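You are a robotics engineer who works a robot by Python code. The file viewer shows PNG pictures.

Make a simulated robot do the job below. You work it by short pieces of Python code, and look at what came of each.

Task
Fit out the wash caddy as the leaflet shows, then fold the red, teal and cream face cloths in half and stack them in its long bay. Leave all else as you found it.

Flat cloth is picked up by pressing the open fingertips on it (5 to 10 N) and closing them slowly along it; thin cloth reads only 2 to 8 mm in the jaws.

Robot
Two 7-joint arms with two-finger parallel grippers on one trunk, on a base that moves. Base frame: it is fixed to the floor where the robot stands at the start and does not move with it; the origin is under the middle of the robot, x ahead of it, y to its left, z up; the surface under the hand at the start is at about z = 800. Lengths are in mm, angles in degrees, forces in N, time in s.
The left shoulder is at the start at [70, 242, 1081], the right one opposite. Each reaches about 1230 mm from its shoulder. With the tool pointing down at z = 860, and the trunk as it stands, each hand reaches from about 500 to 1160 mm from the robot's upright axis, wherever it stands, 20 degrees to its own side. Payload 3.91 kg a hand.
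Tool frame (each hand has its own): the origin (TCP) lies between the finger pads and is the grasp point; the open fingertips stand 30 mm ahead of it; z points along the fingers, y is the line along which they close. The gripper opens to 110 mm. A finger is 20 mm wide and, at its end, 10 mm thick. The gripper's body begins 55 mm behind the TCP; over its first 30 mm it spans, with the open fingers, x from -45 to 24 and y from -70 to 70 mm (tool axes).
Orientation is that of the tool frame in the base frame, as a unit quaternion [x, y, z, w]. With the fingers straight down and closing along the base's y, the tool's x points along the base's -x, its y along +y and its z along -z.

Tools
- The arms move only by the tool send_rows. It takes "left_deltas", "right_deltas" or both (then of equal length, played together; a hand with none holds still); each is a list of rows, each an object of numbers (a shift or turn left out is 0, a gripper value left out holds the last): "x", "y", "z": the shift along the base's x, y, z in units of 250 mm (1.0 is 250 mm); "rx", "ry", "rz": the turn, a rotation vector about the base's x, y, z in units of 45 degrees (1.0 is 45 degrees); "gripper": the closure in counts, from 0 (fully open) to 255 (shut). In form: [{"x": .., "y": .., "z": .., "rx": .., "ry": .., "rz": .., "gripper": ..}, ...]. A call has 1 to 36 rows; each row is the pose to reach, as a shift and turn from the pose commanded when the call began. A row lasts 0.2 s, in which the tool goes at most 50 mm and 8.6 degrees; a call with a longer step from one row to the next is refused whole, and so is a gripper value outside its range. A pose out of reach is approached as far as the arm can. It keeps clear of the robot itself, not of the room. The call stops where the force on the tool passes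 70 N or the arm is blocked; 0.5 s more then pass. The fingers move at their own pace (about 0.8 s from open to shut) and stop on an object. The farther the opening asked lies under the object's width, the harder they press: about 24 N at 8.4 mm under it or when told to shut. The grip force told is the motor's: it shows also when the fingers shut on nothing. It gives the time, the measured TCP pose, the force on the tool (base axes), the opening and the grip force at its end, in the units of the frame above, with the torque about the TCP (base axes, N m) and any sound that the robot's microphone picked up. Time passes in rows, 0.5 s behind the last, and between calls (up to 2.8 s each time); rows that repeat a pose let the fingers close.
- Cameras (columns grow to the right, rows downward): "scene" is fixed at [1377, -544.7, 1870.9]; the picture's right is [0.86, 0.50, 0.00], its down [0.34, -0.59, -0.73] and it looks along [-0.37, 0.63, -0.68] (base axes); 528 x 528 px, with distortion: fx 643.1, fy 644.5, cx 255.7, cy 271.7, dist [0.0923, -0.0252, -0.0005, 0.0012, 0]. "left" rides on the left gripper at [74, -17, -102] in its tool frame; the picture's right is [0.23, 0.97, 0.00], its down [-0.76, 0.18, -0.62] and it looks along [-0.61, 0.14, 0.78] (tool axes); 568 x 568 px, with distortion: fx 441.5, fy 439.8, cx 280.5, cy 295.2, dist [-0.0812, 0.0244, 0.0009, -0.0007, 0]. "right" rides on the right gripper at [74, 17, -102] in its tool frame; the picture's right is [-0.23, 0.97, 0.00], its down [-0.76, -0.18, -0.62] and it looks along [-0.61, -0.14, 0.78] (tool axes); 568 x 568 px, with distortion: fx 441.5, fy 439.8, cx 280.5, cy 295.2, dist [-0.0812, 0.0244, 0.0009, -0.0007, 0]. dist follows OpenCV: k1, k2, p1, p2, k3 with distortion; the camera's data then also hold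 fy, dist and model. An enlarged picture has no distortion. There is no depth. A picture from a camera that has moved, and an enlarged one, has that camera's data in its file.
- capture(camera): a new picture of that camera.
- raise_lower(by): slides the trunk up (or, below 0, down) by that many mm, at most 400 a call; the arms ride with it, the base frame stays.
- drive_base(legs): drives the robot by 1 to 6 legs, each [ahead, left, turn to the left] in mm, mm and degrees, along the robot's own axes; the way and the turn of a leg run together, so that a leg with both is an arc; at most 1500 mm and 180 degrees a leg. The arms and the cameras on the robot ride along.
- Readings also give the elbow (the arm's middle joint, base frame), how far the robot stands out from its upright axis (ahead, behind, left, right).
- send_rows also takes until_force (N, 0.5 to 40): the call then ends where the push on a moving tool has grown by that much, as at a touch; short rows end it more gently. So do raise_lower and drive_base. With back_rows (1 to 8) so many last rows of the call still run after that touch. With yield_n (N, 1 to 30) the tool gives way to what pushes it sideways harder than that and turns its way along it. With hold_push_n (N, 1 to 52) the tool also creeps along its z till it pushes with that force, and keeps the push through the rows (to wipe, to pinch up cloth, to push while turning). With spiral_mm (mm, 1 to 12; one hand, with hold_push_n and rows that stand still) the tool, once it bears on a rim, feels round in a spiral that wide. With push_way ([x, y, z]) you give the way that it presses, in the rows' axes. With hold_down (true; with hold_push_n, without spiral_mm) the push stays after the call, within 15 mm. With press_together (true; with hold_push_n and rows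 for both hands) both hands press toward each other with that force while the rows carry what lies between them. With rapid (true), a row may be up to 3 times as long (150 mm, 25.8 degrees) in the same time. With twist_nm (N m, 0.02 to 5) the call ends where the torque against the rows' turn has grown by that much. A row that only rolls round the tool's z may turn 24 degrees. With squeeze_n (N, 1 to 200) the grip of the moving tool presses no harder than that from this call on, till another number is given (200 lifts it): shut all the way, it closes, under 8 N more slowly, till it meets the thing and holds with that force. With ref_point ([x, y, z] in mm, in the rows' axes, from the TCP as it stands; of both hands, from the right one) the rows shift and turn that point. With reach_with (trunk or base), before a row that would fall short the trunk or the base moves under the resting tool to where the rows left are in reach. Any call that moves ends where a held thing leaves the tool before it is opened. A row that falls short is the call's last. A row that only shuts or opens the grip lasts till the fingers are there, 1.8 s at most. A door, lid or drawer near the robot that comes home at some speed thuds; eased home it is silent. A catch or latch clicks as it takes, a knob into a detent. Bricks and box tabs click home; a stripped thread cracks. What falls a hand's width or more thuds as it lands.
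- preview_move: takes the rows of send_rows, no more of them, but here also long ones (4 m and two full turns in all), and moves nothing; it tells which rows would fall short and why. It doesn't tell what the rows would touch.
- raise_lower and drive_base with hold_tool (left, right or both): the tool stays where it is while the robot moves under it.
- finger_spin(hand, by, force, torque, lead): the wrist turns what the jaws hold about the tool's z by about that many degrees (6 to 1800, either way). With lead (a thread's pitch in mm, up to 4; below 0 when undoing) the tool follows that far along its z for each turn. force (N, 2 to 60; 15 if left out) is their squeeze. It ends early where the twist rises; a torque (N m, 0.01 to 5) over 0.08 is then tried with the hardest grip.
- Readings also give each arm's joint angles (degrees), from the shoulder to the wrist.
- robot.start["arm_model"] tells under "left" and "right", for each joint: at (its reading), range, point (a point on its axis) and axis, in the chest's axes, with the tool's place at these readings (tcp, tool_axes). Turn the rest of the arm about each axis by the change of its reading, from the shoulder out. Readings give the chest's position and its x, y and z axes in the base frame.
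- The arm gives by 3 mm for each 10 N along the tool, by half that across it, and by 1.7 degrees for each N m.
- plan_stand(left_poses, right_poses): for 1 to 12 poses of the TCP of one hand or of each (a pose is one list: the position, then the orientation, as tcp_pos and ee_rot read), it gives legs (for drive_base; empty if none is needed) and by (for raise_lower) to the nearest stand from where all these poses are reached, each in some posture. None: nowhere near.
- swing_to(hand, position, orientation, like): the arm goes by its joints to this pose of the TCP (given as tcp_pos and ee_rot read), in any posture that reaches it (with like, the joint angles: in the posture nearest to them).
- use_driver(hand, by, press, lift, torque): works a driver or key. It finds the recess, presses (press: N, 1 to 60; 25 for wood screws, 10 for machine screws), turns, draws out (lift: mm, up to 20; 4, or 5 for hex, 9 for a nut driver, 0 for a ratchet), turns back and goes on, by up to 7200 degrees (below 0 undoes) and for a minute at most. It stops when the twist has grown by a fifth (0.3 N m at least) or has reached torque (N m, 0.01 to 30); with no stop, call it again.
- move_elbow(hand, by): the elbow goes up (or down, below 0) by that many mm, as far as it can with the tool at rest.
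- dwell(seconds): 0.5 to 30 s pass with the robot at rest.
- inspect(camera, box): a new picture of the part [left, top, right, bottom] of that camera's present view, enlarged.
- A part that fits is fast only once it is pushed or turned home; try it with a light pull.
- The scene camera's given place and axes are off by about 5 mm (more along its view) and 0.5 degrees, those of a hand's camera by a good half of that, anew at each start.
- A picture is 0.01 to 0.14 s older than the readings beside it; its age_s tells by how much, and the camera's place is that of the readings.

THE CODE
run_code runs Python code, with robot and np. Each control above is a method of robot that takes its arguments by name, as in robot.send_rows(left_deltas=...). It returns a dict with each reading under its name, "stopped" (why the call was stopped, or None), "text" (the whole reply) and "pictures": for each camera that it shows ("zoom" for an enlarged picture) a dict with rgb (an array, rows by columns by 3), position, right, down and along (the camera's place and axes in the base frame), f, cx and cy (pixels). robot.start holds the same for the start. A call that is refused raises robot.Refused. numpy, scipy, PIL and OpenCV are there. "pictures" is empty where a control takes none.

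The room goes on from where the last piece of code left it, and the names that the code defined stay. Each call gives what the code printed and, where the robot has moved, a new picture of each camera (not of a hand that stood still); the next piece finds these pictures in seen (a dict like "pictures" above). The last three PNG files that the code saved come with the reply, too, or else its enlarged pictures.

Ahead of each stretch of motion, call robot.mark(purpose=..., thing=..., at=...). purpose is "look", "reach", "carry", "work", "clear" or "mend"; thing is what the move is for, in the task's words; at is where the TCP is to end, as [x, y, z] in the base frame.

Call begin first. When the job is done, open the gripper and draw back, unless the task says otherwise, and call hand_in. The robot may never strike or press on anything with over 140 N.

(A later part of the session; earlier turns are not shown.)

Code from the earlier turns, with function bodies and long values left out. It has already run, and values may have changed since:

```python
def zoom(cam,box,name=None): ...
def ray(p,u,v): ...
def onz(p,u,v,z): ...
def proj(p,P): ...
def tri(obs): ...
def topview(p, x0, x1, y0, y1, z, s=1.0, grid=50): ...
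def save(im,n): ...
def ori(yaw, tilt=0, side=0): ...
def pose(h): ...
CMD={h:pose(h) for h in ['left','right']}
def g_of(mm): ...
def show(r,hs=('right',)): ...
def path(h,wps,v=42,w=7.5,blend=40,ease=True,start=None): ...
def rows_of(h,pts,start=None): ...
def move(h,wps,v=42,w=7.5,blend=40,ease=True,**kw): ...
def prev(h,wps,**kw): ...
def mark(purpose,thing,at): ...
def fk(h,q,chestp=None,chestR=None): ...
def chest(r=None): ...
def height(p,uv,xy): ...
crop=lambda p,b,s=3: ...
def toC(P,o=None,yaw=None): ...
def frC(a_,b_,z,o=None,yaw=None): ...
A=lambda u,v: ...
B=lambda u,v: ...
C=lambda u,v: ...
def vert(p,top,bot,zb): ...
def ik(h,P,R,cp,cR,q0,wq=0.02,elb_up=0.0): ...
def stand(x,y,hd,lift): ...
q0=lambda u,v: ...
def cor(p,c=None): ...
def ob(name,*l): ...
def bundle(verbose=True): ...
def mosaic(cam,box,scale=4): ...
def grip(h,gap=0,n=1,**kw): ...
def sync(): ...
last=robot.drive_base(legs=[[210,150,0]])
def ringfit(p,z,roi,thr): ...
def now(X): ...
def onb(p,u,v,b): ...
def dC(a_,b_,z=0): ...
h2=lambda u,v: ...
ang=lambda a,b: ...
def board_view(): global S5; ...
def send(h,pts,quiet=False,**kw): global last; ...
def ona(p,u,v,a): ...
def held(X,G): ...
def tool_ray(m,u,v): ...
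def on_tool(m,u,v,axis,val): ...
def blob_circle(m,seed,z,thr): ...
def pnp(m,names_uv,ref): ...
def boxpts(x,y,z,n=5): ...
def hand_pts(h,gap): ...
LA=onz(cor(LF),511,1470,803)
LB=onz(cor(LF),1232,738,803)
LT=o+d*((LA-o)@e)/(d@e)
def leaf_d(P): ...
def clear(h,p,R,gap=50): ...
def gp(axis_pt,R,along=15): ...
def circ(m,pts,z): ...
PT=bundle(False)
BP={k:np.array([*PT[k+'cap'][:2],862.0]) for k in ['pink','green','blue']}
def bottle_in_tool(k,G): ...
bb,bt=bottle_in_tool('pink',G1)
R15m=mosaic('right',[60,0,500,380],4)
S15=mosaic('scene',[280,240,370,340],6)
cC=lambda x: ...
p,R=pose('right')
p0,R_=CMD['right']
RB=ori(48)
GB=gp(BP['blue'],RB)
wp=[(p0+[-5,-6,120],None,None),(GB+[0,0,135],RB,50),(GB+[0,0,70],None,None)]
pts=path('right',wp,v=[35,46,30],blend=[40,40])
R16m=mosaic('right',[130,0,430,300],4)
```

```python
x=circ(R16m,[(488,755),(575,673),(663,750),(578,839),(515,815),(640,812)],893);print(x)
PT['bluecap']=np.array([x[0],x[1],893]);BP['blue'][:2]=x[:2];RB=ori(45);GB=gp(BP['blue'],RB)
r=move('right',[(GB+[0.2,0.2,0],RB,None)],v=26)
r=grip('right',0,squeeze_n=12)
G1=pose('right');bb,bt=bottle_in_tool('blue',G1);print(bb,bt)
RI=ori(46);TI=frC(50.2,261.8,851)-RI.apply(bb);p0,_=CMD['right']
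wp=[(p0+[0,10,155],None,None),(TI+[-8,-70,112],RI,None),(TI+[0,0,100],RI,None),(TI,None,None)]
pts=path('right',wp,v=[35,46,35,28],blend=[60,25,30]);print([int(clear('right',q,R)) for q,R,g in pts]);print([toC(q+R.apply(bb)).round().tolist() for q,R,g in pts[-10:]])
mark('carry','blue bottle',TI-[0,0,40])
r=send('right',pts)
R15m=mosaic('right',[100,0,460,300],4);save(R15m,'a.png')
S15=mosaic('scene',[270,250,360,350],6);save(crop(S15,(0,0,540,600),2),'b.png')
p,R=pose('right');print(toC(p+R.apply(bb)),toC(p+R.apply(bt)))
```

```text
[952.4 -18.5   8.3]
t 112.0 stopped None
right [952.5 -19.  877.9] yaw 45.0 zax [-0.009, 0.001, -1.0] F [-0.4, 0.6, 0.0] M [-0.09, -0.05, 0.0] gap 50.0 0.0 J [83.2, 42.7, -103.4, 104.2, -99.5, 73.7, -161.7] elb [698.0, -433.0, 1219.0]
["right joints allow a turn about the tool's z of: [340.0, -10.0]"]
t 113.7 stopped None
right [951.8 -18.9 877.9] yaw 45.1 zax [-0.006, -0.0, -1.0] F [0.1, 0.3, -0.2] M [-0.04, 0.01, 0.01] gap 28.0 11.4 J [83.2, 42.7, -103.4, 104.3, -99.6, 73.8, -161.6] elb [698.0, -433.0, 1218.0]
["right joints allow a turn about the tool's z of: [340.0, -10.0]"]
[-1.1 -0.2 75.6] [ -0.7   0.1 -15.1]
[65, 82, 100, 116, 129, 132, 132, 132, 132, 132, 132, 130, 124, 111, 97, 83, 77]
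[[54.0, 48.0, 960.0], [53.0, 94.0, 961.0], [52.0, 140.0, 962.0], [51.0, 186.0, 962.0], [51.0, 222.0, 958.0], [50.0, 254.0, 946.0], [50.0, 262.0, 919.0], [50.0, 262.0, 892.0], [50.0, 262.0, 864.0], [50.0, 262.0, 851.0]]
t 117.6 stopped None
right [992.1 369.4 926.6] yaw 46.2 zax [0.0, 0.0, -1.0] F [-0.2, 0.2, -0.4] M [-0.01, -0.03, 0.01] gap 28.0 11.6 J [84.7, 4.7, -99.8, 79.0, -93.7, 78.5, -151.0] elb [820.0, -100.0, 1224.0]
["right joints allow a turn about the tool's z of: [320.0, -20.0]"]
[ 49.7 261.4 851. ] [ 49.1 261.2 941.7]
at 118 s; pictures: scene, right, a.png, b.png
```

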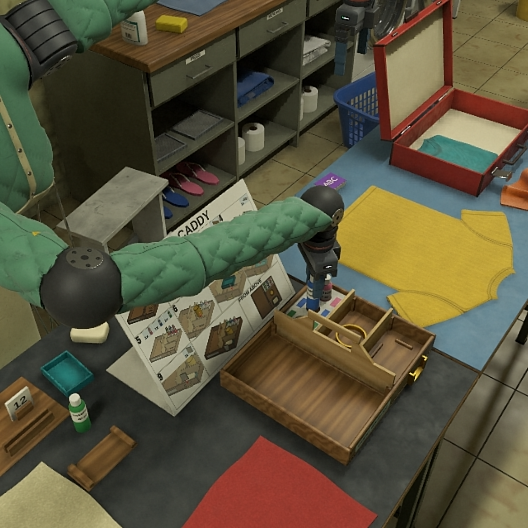

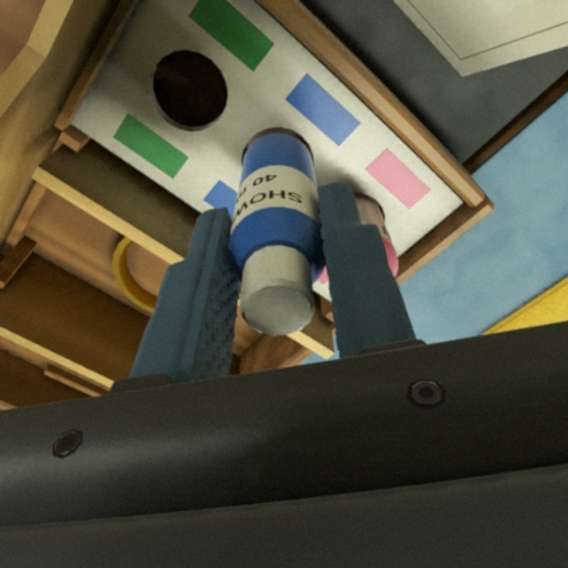

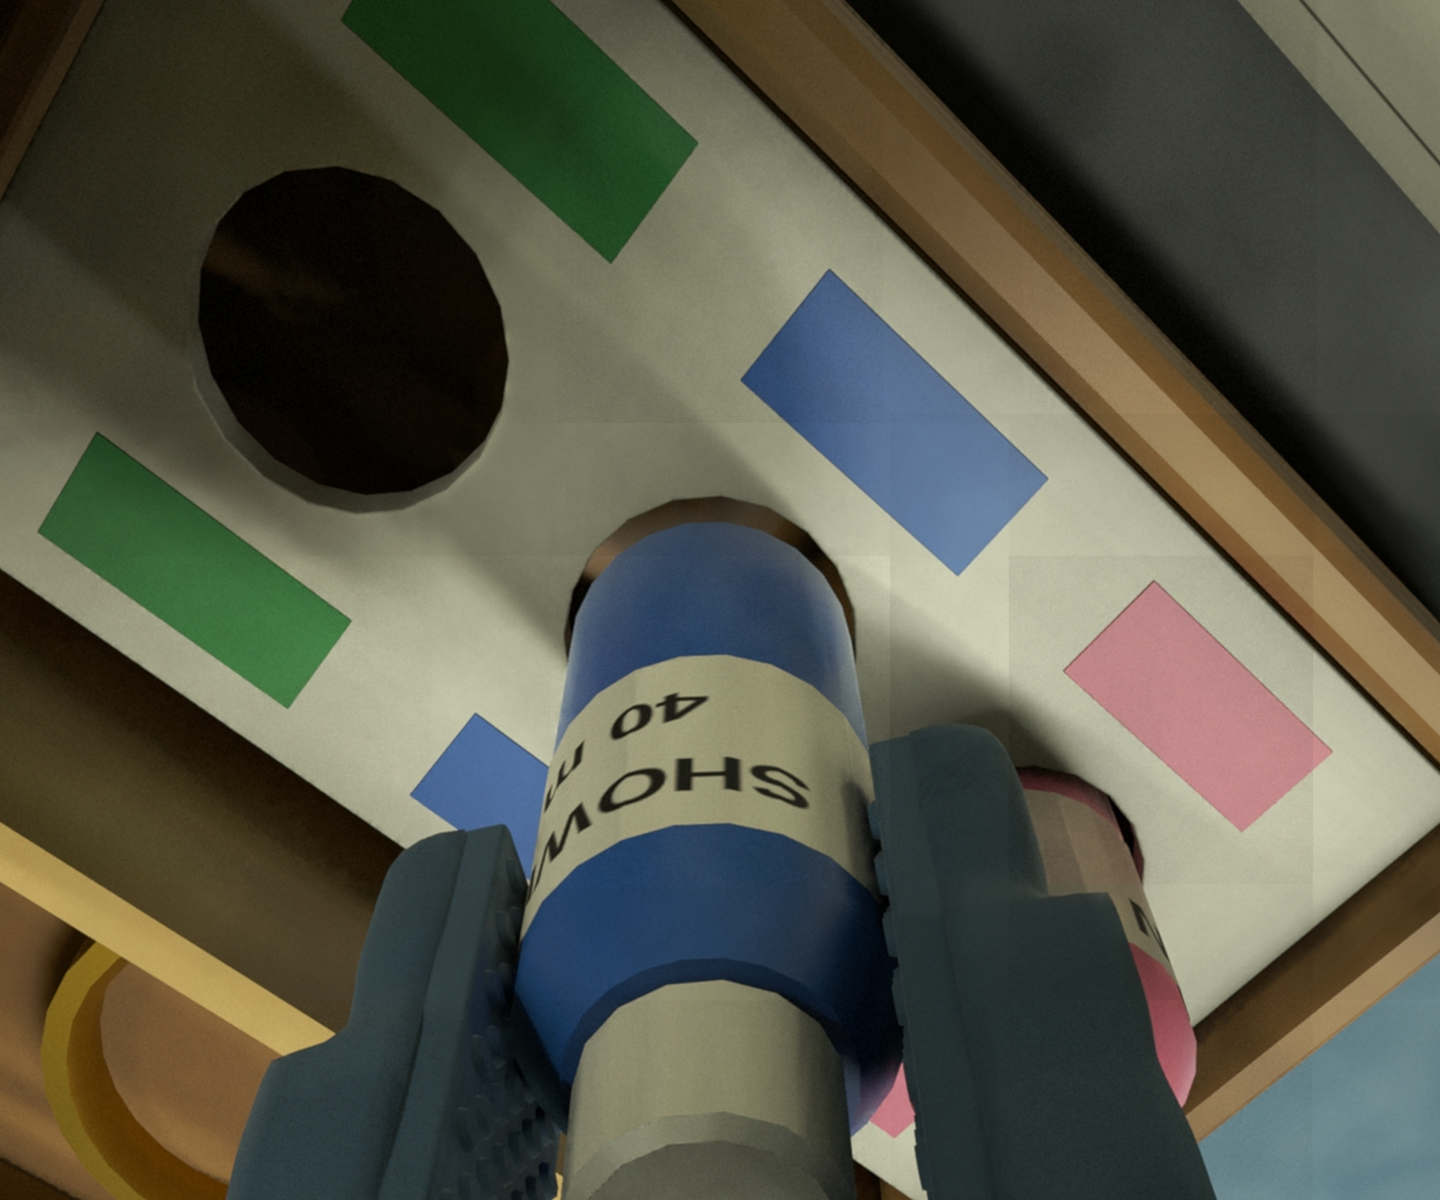

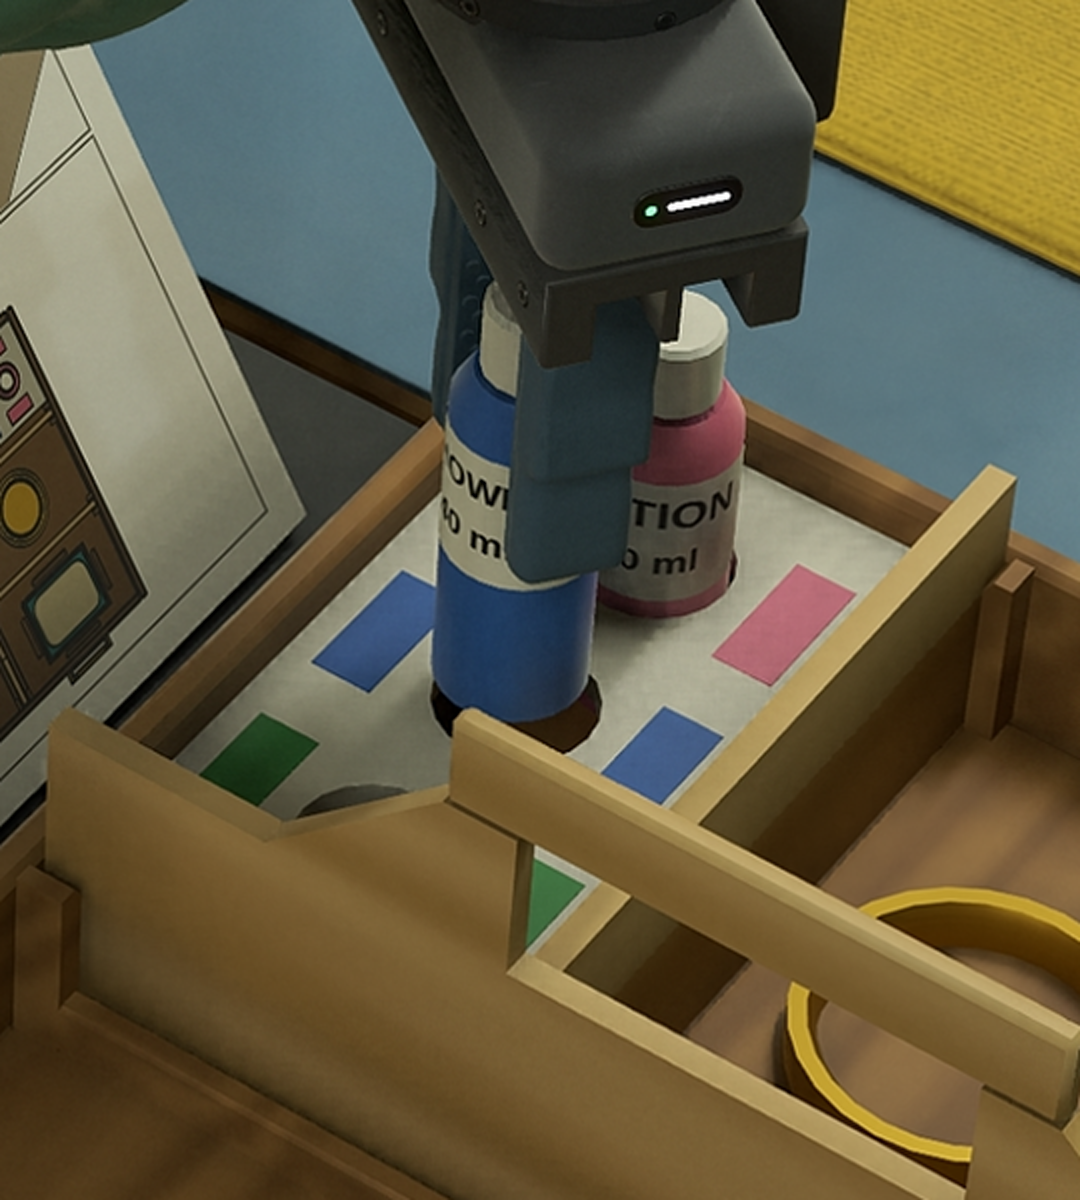

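```python
hh=cC(circ(R15m,[(565,640),(572,590),(630,516),(720,496),(805,533),(845,590),(855,640)],842.2));print('hole',hh,'green',cC(circ(R15m,[(200,270),(243,193),(336,166),(445,214),(508,360),(478,458),(362,513),(260,470)],842.2)))
f1=cC(circ(R15m,[(583,600),(622,552),(665,528),(712,521),(760,531),(805,558),(840,605)],851.3));f2=cC(circ(S15,[h2(*q) for q in [(433,672),(444,695),(490,718),(530,720),(560,712),(587,686)]],851.3));print(f1,f2)
e=hh[0]-(f1[0]+f2[0])/2;print(e)
assert np.abs(e).max()<3
p0,R_=CMD['right']
r=send('right',[(p0+dC(e[0]-0.2,e[1]-0.4,-dz),R_,None) for dz in [3,6,10,15,20,25,30,35,39,42,45,47]],until_force=5)
p,R=pose('right');print(toC(p+R.apply(bb)))
```

```text
hole (array([ 50.1, 261.1]), 15.6) green (array([ 49.9, 215.5]), 15.5)
(array([ 48.8, 260.3]), 14.5) (array([ 48.3, 261.3]), 14.7)
[1.6 0.3]
t 120.3 stopped stopped in row 11 (right hand): the force on the tool changed by as much as was asked; the commanded pose now lies on the row's line, as far along as the tool got
right [993.3 368.9 887.2] yaw 46.2 zax [-0.002, -0.001, -1.0] F [-0.2, 0.5, 0.3] M [-0.03, 0.01, 0.0] gap 28.0 11.5 J [82.4, 4.1, -101.1, 77.1, -95.2, 76.6, -151.7] elb [817.0, -95.0, 1202.0]
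["right joints allow a turn about the tool's z of: [330.0, -10.0]", "stopped in row 11 (right hand): the force on the tool changed by as much as was asked; the commanded pose now lies on the row's line, as far along as the tool got"]
[ 50.8 260.9 811.6]
at 120 s; pictures: scene, right
```

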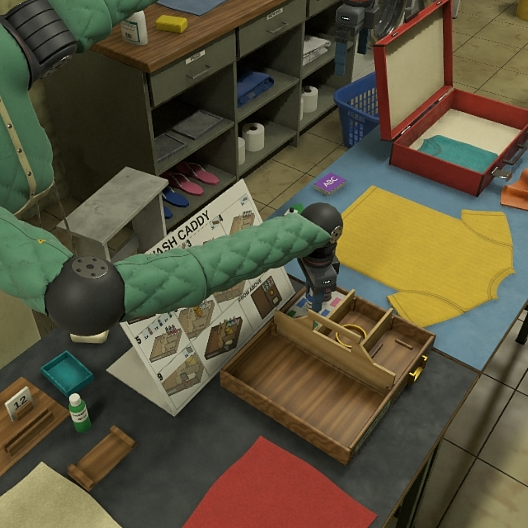

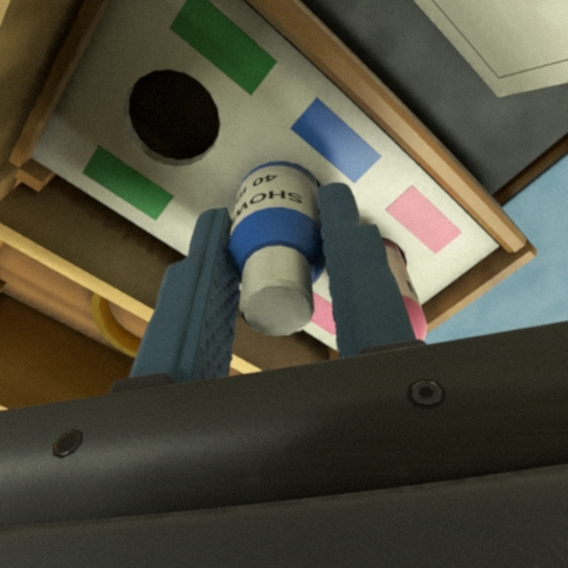

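```python
p0,R_=CMD['right']
mark('clear','blue bottle',p0+[0,0,110])
r=send('right',[(p0,R_,43)],quiet=True)
PT['greencap']=np.array([733.9,-94.6,893]);BP['green'][:2]=PT['greencap'][:2]
RB=ori(-30);GB=gp(BP['green'],RB)
mark('reach','green bottle',GB)
wp=[(p0+[0,0,125],None,None),([930,-90,1010],ori(5),50),(GB+[0,0,90],RB,None),(GB+[0.6,0.2,0],None,None)]
pts=path('right',wp,v=[35,46,42,27],blend=[45,80,35]);cl=[int(clear('right',q,R)) for q,R,g in pts];print(cl);assert min(cl)>25
r=send('right',pts)
r=grip('right',0,squeeze_n=12)
G1=pose('right');bb,bt=bottle_in_tool('green',G1);print(bb,bt)
RI=ori(-97);TI=frC(50.1,215.7,851)-RI.apply(bb);p0,_=CMD['right']
wp=[(p0+[5,-10,80],None,None),([920,-100,1030],ori(-50),None),(TI+[-8,-60,112],RI,None),(TI+[0,0,100],RI,None),(TI,None,None)]
pts=path('right',wp,v=[32,44,46,35,28],blend=[35,70,25,25]);cl=[int(clear('right',q,R)) for q,R,g in pts];print(cl);print([toC(q+R.apply(bb)).round().tolist() for q,R,g in pts[-10:]]);assert min(cl)>25
mark('carry','green bottle',TI-[0,0,40])
r=send('right',pts)
R15m=mosaic('right',[100,0,460,300],4);save(R15m,'a.png')
S15=mosaic('scene',[260,260,350,360],6);save(crop(S15,(0,0,540,600),2),'b.png')
p,R=pose('right');print(toC(p+R.apply(bb)),toC(p+R.apply(bt)))
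```

```text
Traceback (most recent call last):
  File "code67", line 9, in <module>
    pts=path('right',wp,v=[35,46,42,27],blend=[45,80,35]);cl=[int(clear('right',q,R)) for q,R,g in pts];print(cl);assert min(cl)>25
                                                                  ~~~~~^^^^^^^^^^^^^
  File "code58", line 15, in clear
    def clear(h,p,R,gap=50): return leaf_d(R.apply(hand_pts(h,gap))+p).min()
                                    ~~~~~~^^^^^^^^^^^^^^^^^^^^^^^^^^^^
  File "code58", line 14, in leaf_d
    s=np.clip(q@e,0,W);t=np.clip(q@u,0,L);return np.linalg.norm(q-s[:,None]*e-t[:,None]*u,axis=1)-4
              ~^~
ValueError: matmul: Input operand 1 has a mismatch in its core dimension 0, with gufunc signature (n?,k),(k,m?)->(n?,m?) (size 2 is different from 3)
at 121 s; pictures: scene, right
```

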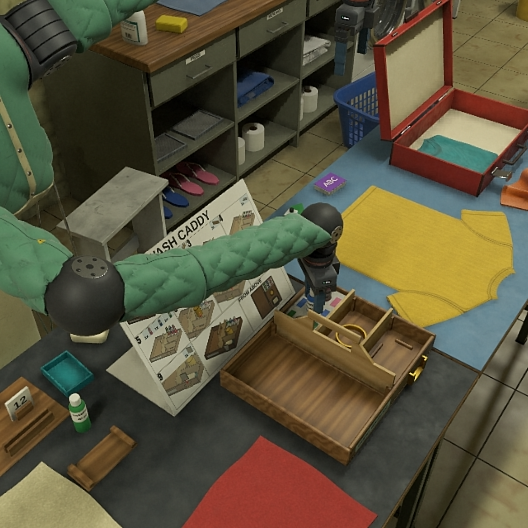

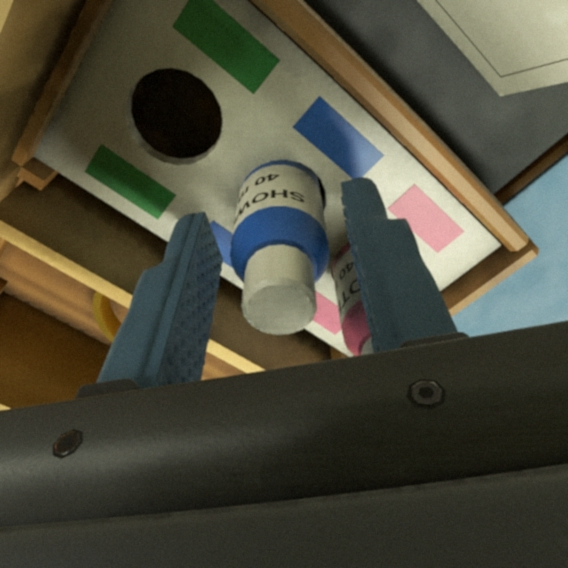

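```python
def leaf_d(P):
    e=(LB-LA)/np.linalg.norm(LB-LA);u=LT-LA;L=np.linalg.norm(u);u=u/L;W=np.linalg.norm(LB-LA);q=P-LA
    s=np.clip(q@e,0,W);t=np.clip(q@u,0,L);return np.linalg.norm(q-s[:,None]*e-t[:,None]*u,axis=1)-4
cl=[int(clear('right',q,R)) for q,R,g in pts];print(cl);assert min(cl)>25
r=send('right',pts)
r=grip('right',0,squeeze_n=12)
G1=pose('right');bb,bt=bottle_in_tool('green',G1);print(bb,bt)
RI=ori(-97);TI=frC(50.1,215.7,851)-RI.apply(bb);p0,_=CMD['right']
wp=[(p0+[5,-10,80],None,None),([920,-100,1030],ori(-50),None),(TI+[-8,-60,112],RI,None),(TI+[0,0,100],RI,None),(TI,None,None)]
pts=path('right',wp,v=[32,44,46,35,28],blend=[35,70,25,25]);cl=[int(clear('right',q,R)) for q,R,g in pts];print(cl);print([toC(q+R.apply(bb)).round().tolist() for q,R,g in pts[-10:]]);assert min(cl)>25
assert 26<last['right_finger_gap']<30
mark('carry','green bottle',TI-[0,0,40])
r=send('right',pts)
R15m=mosaic('right',[100,0,460,300],4);save(R15m,'a.png')
S15=mosaic('scene',[260,260,350,360],6);save(crop(S15,(0,0,540,600),2),'b.png')
p,R=pose('right');print(toC(p+R.apply(bb)),toC(p+R.apply(bt)))
```

```text
[67, 85, 102, 117, 120, 120, 117, 114, 112, 110, 109, 108, 108, 98, 78, 54, 45, 41, 41, 41, 42, 43]
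t 125.9 stopped None
right [734.5 -94.5 877.3] yaw -29.9 zax [-0.001, 0.004, -1.0] F [-0.2, 0.6, -0.2] M [-0.08, -0.03, 0.01] gap 50.0 0.1 J [79.8, 61.0, -106.9, 131.9, -111.8, 74.1, -75.5] elb [567.0, -548.0, 1218.0]
["right joints allow a turn about the tool's z of: [250.0, -100.0]"]
t 128.2 stopped None
right [735.2 -93.7 877.4] yaw -29.9 zax [0.001, 0.004, -1.0] F [-0.6, 0.3, 0.1] M [-0.03, -0.01, 0.01] gap 28.0 11.3 J [79.7, 60.9, -106.9, 131.9, -112.0, 74.2, -75.4] elb [568.0, -547.0, 1217.0]
["right joints allow a turn about the tool's z of: [250.0, -100.0]"]
[ 0.6 -0.2 75.1] [  0.7   0.1 -15.6]
[43, 47, 50, 34, 54, 88, 116, 135, 119, 117, 119, 121, 123, 126, 129, 128, 121, 108, 95, 81, 75]
[[44.0, 12.0, 960.0], [46.0, 57.0, 961.0], [47.0, 102.0, 962.0], [49.0, 146.0, 962.0], [50.0, 182.0, 958.0], [50.0, 211.0, 944.0], [50.0, 216.0, 918.0], [50.0, 216.0, 890.0], [50.0, 216.0, 863.0], [50.0, 216.0, 851.0]]
t 133.5 stopped None
right [988.2 323.6 926.3] yaw -97.1 zax [0.006, -0.0, -1.0] F [-0.3, 0.3, -0.6] M [-0.03, -0.05, 0.01] gap 28.0 11.4 J [83.7, 9.7, -98.4, 84.0, -96.0, 79.5, -7.5] elb [816.0, -147.0, 1215.0]
["right joints allow a turn about the tool's z of: [180.0, -160.0]"]
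[ 50.8 215.3 851.2] [ 50.7 215.4 941.9]
at 134 s; pictures: scene, right, a.png, b.png
```

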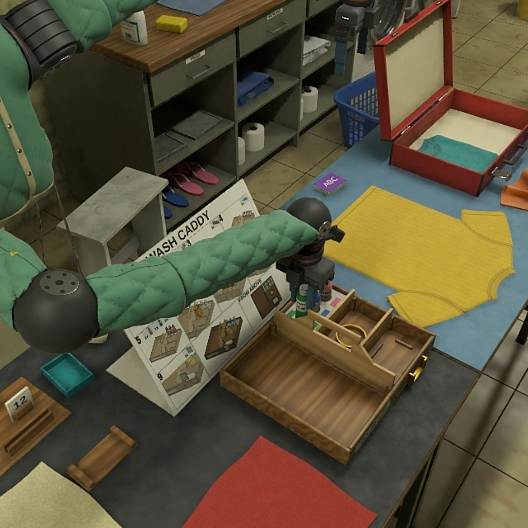

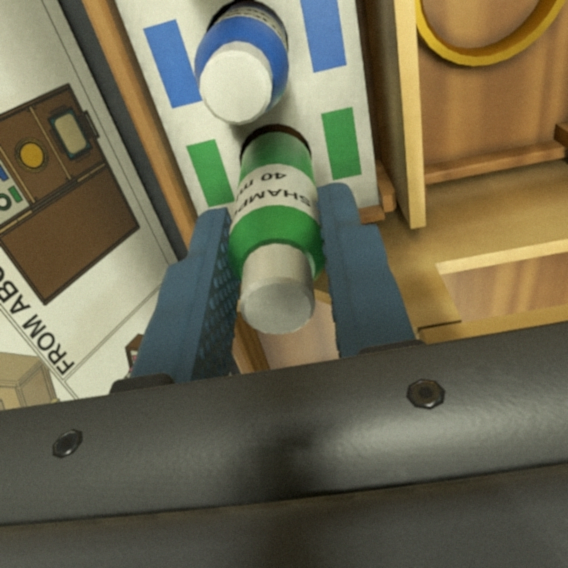

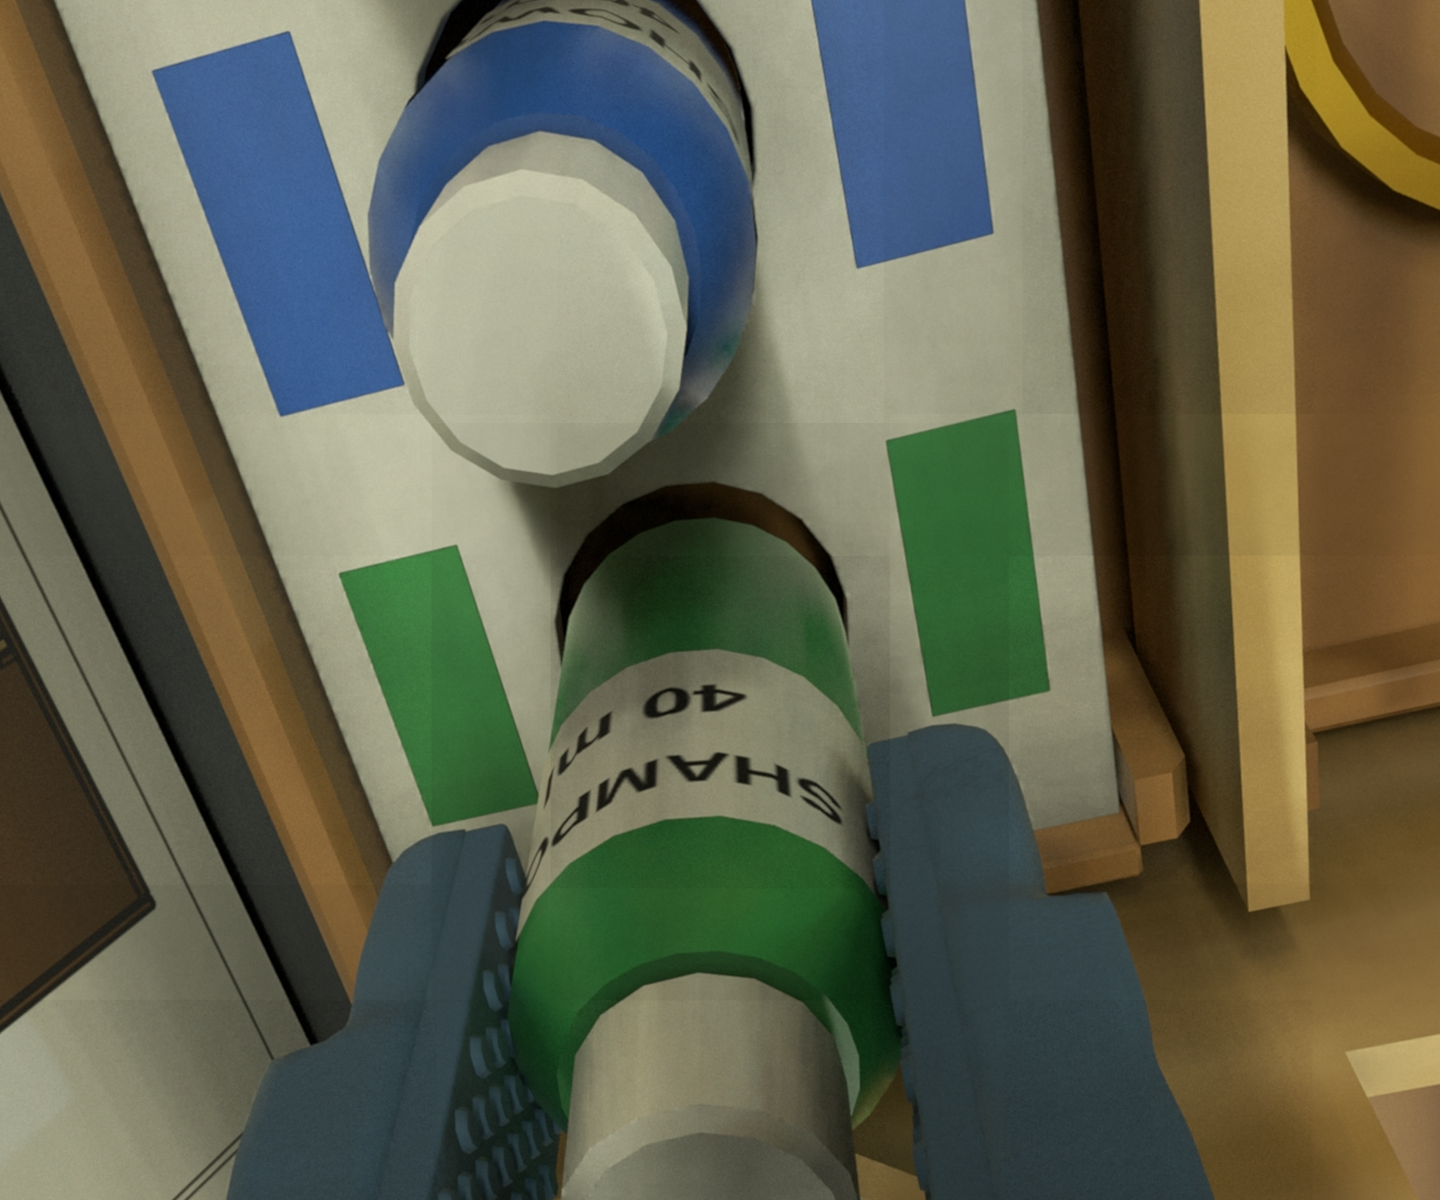

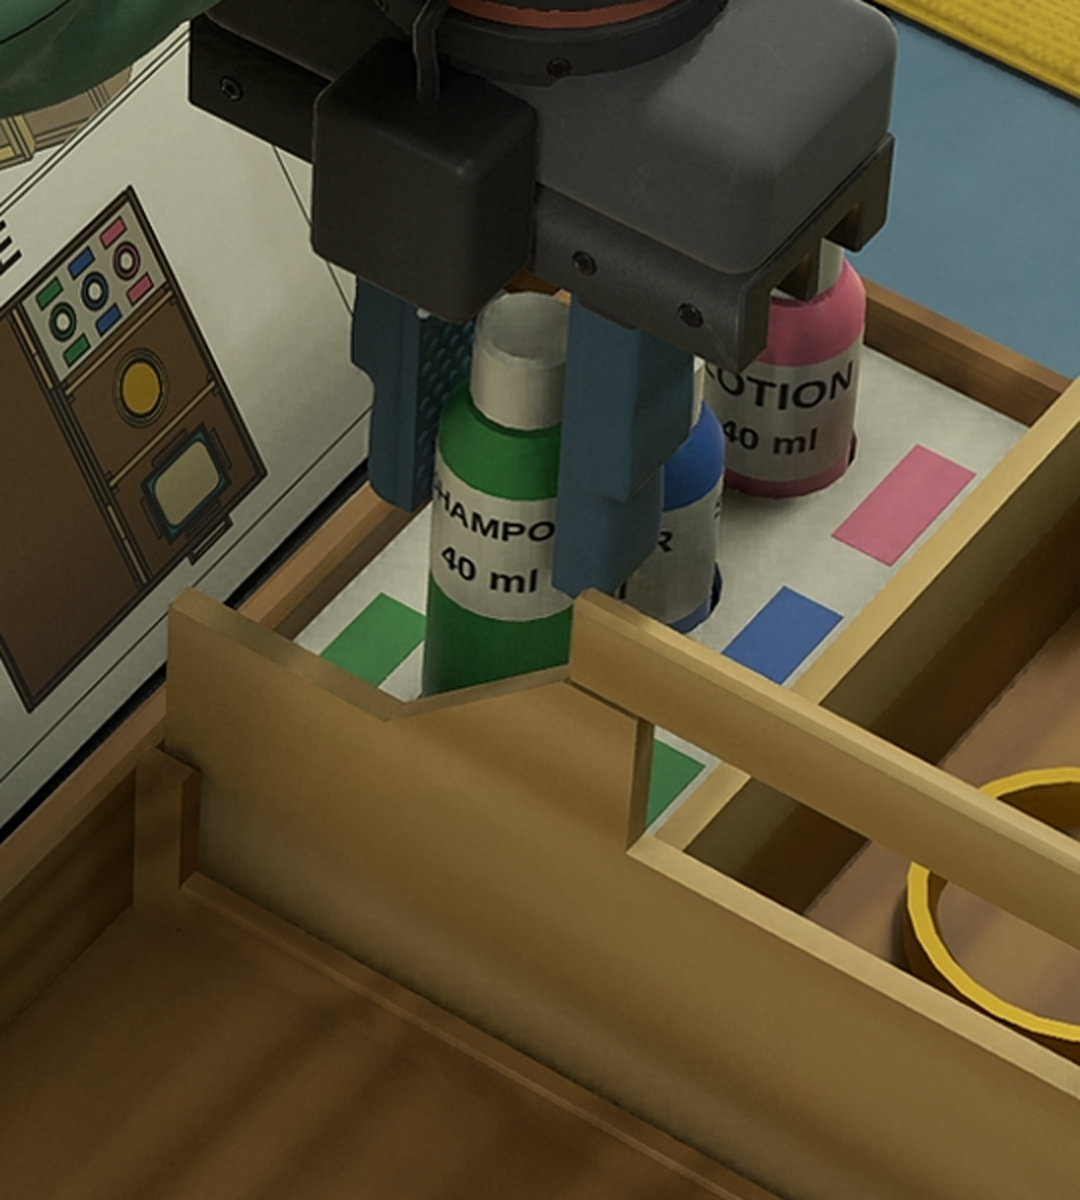

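```python
hh=cC(circ(R15m,[(557,625),(564,575),(620,505),(667,486),(712,482),(760,492),(800,520),(832,560),(846,600)],842.2));print('hole',hh)
f1=cC(circ(R15m,[(578,600),(612,553),(650,528),(708,518),(760,530),(800,555),(835,602)],851.5));print(f1)
e=hh[0]-f1[0];print(e)
assert np.abs(e).max()<3
p0,R_=CMD['right']
r=send('right',[(p0+dC(e[0],e[1]-0.4,-dz),R_,None) for dz in [3,6,10,15,20,25,30,35,39,42,45,47]],until_force=5)
p,R=pose('right');print(toC(p+R.apply(bb)))
```

```text
hole (array([ 49.9, 215.2]), 15.6)
(array([ 50.5, 215.7]), 14.3)
[-0.6 -0.5]
t 136.4 stopped stopped in row 12 (right hand): the force on the tool changed by as much as was asked; the commanded pose now lies on the row's line, as far along as the tool got
right [988.1 323.9 887. ] yaw -97.1 zax [0.006, -0.0, -1.0] F [-0.4, 0.6, -0.4] M [-0.06, -0.04, 0.01] gap 28.0 11.4 J [81.5, 9.1, -99.7, 82.5, -97.8, 77.6, -8.0] elb [813.0, -142.0, 1194.0]
["right joints allow a turn about the tool's z of: [180.0, -160.0]", "stopped in row 12 (right hand): the force on the tool changed by as much as was asked; the commanded pose now lies on the row's line, as far along as the tool got"]
[ 50.7 215.6 811.9]
at 136 s; pictures: scene, right
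```

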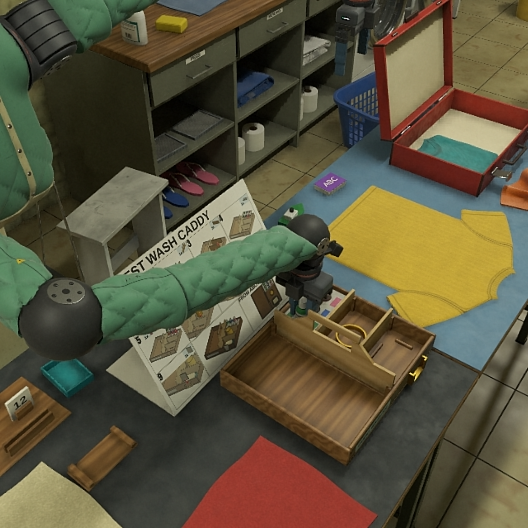

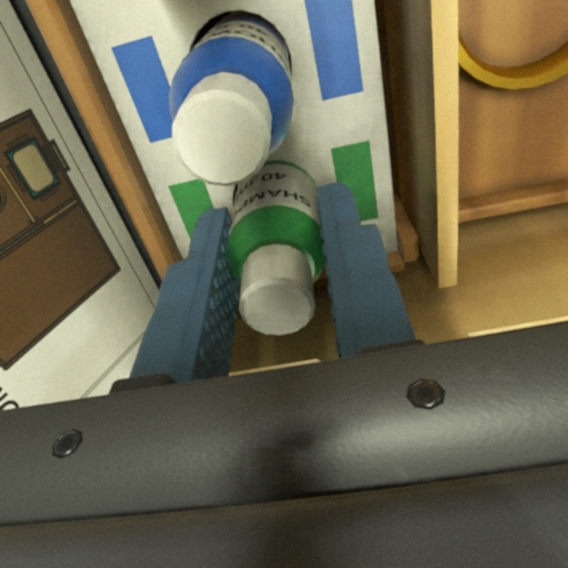

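```python
def send2(pl,pr,quiet=False,**kw):
    global last
    n=max(len(pl),len(pr));pl=pl+[pl[-1]]*(n-len(pl));pr=pr+[pr[-1]]*(n-len(pr))
    r=robot.send_rows(left_deltas=rows_of('left',pl),right_deltas=rows_of('right',pr),**kw);last=r
    for h,pts in [('left',pl),('right',pr)]:
        p,R=pose(h)
        if r['stopped'] is None and not any(k in kw for k in ['hold_push_n','yield_n']) and 'short' not in r['text']: CMD[h]=(np.array(pts[-1][0]),pts[-1][1])
        else: CMD[h]=(p,R if np.degrees((R*pts[-1][1].inv()).magnitude())>1.0 else pts[-1][1])
    if not quiet: show(r,('left','right'))
    return r
def prev2(pl,pr):
    n=max(len(pl),len(pr));pl=pl+[pl[-1]]*(n-len(pl));pr=pr+[pr[-1]]*(n-len(pr))
    r=robot.preview_move(left_deltas=rows_of('left',pl),right_deltas=rows_of('right',pr));print(n,r['text']);return r
p0,R_=CMD['right']
mark('clear','green bottle',[1040,-230,1150])
r=send('right',[(p0,R_,44)],quiet=True)
pr=path('right',[(p0+[0,0,125],None,None),([1030,-220,1160],ori(-7),60)],v=[35,46],blend=50)
pl=path('left',[([690,500,1200],ori(-96),None)])
print(min(clear('left',q,R,110) for q,R,g in pl),min(clear('right',q,R) for q,R,g in pr))
prev2(pl,pr)
mark('look','beaker',[690,500,1200])
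r=send2(pl,pr)
```

```text
108.77512751563002 65.57689100985814
17 every row is in reach
t 141.5 stopped None
left [ 685.9  498.6 1202.5] yaw -96.2 zax [0.001, -0.001, -1.0] F [0.3, -0.3, -0.1] M [0.04, 0.03, 0.0] gap 110.0 0.0 J [130.1, 78.3, -115.2, 140.3, 105.4, -92.8, -35.4] elb [401.0, 916.0, 1359.0]
right [1029.5 -220.6 1159.5] yaw -7.1 zax [-0.003, 0.008, -1.0] F [-0.3, 0.6, 0.1] M [-0.07, -0.03, 0.0] gap 60.0 0.0 J [96.7, 55.4, -91.0, 95.6, -85.7, 93.5, -132.6] elb [616.0, -516.0, 1318.0]
["left joints allow a turn about the tool's z of: [130.0, -210.0]", "right joints allow a turn about the tool's z of: [300.0, -30.0]"]
at 142 s; pictures: scene, right, left
```

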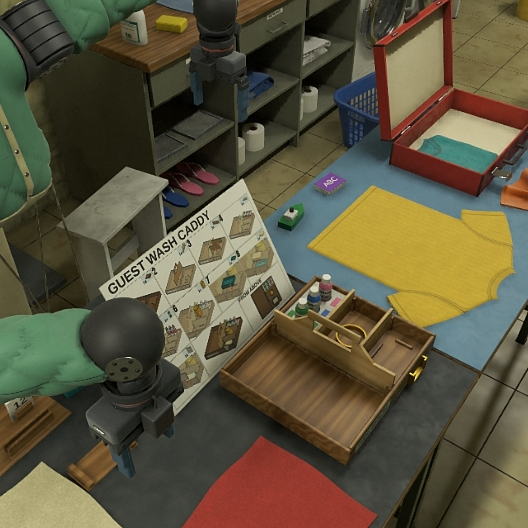

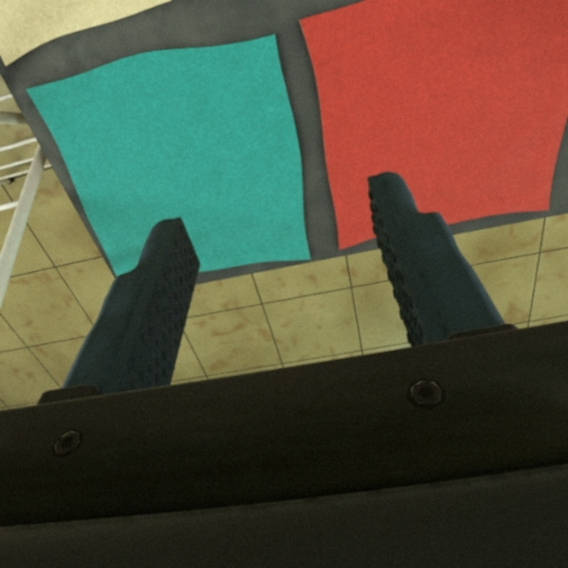

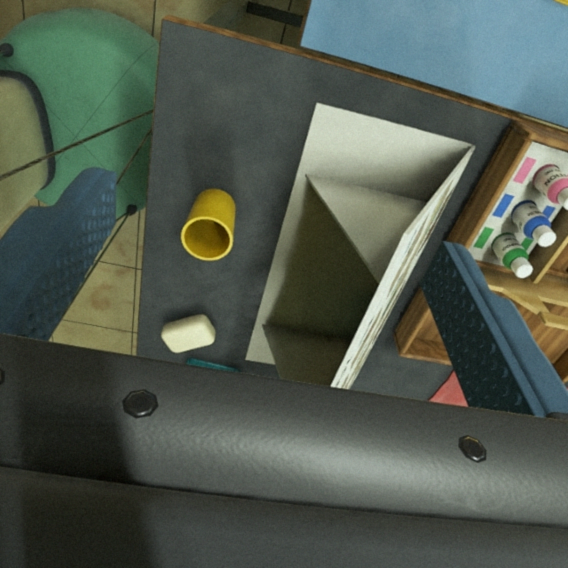

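```python
L17=dict(seen['left'],cam='left');R17=dict(seen['right'],cam='right')
L17a=mosaic('left',[130,160,330,390],6);save(L17a,'a.png')
L17b=mosaic('left',[290,80,568,380],5);save(L17b,'b.png')
S17=mosaic('scene',[200,255,440,420],6);save(S17,'c.png')
```

```text
at 142 s; pictures: a.png, b.png, c.png
```

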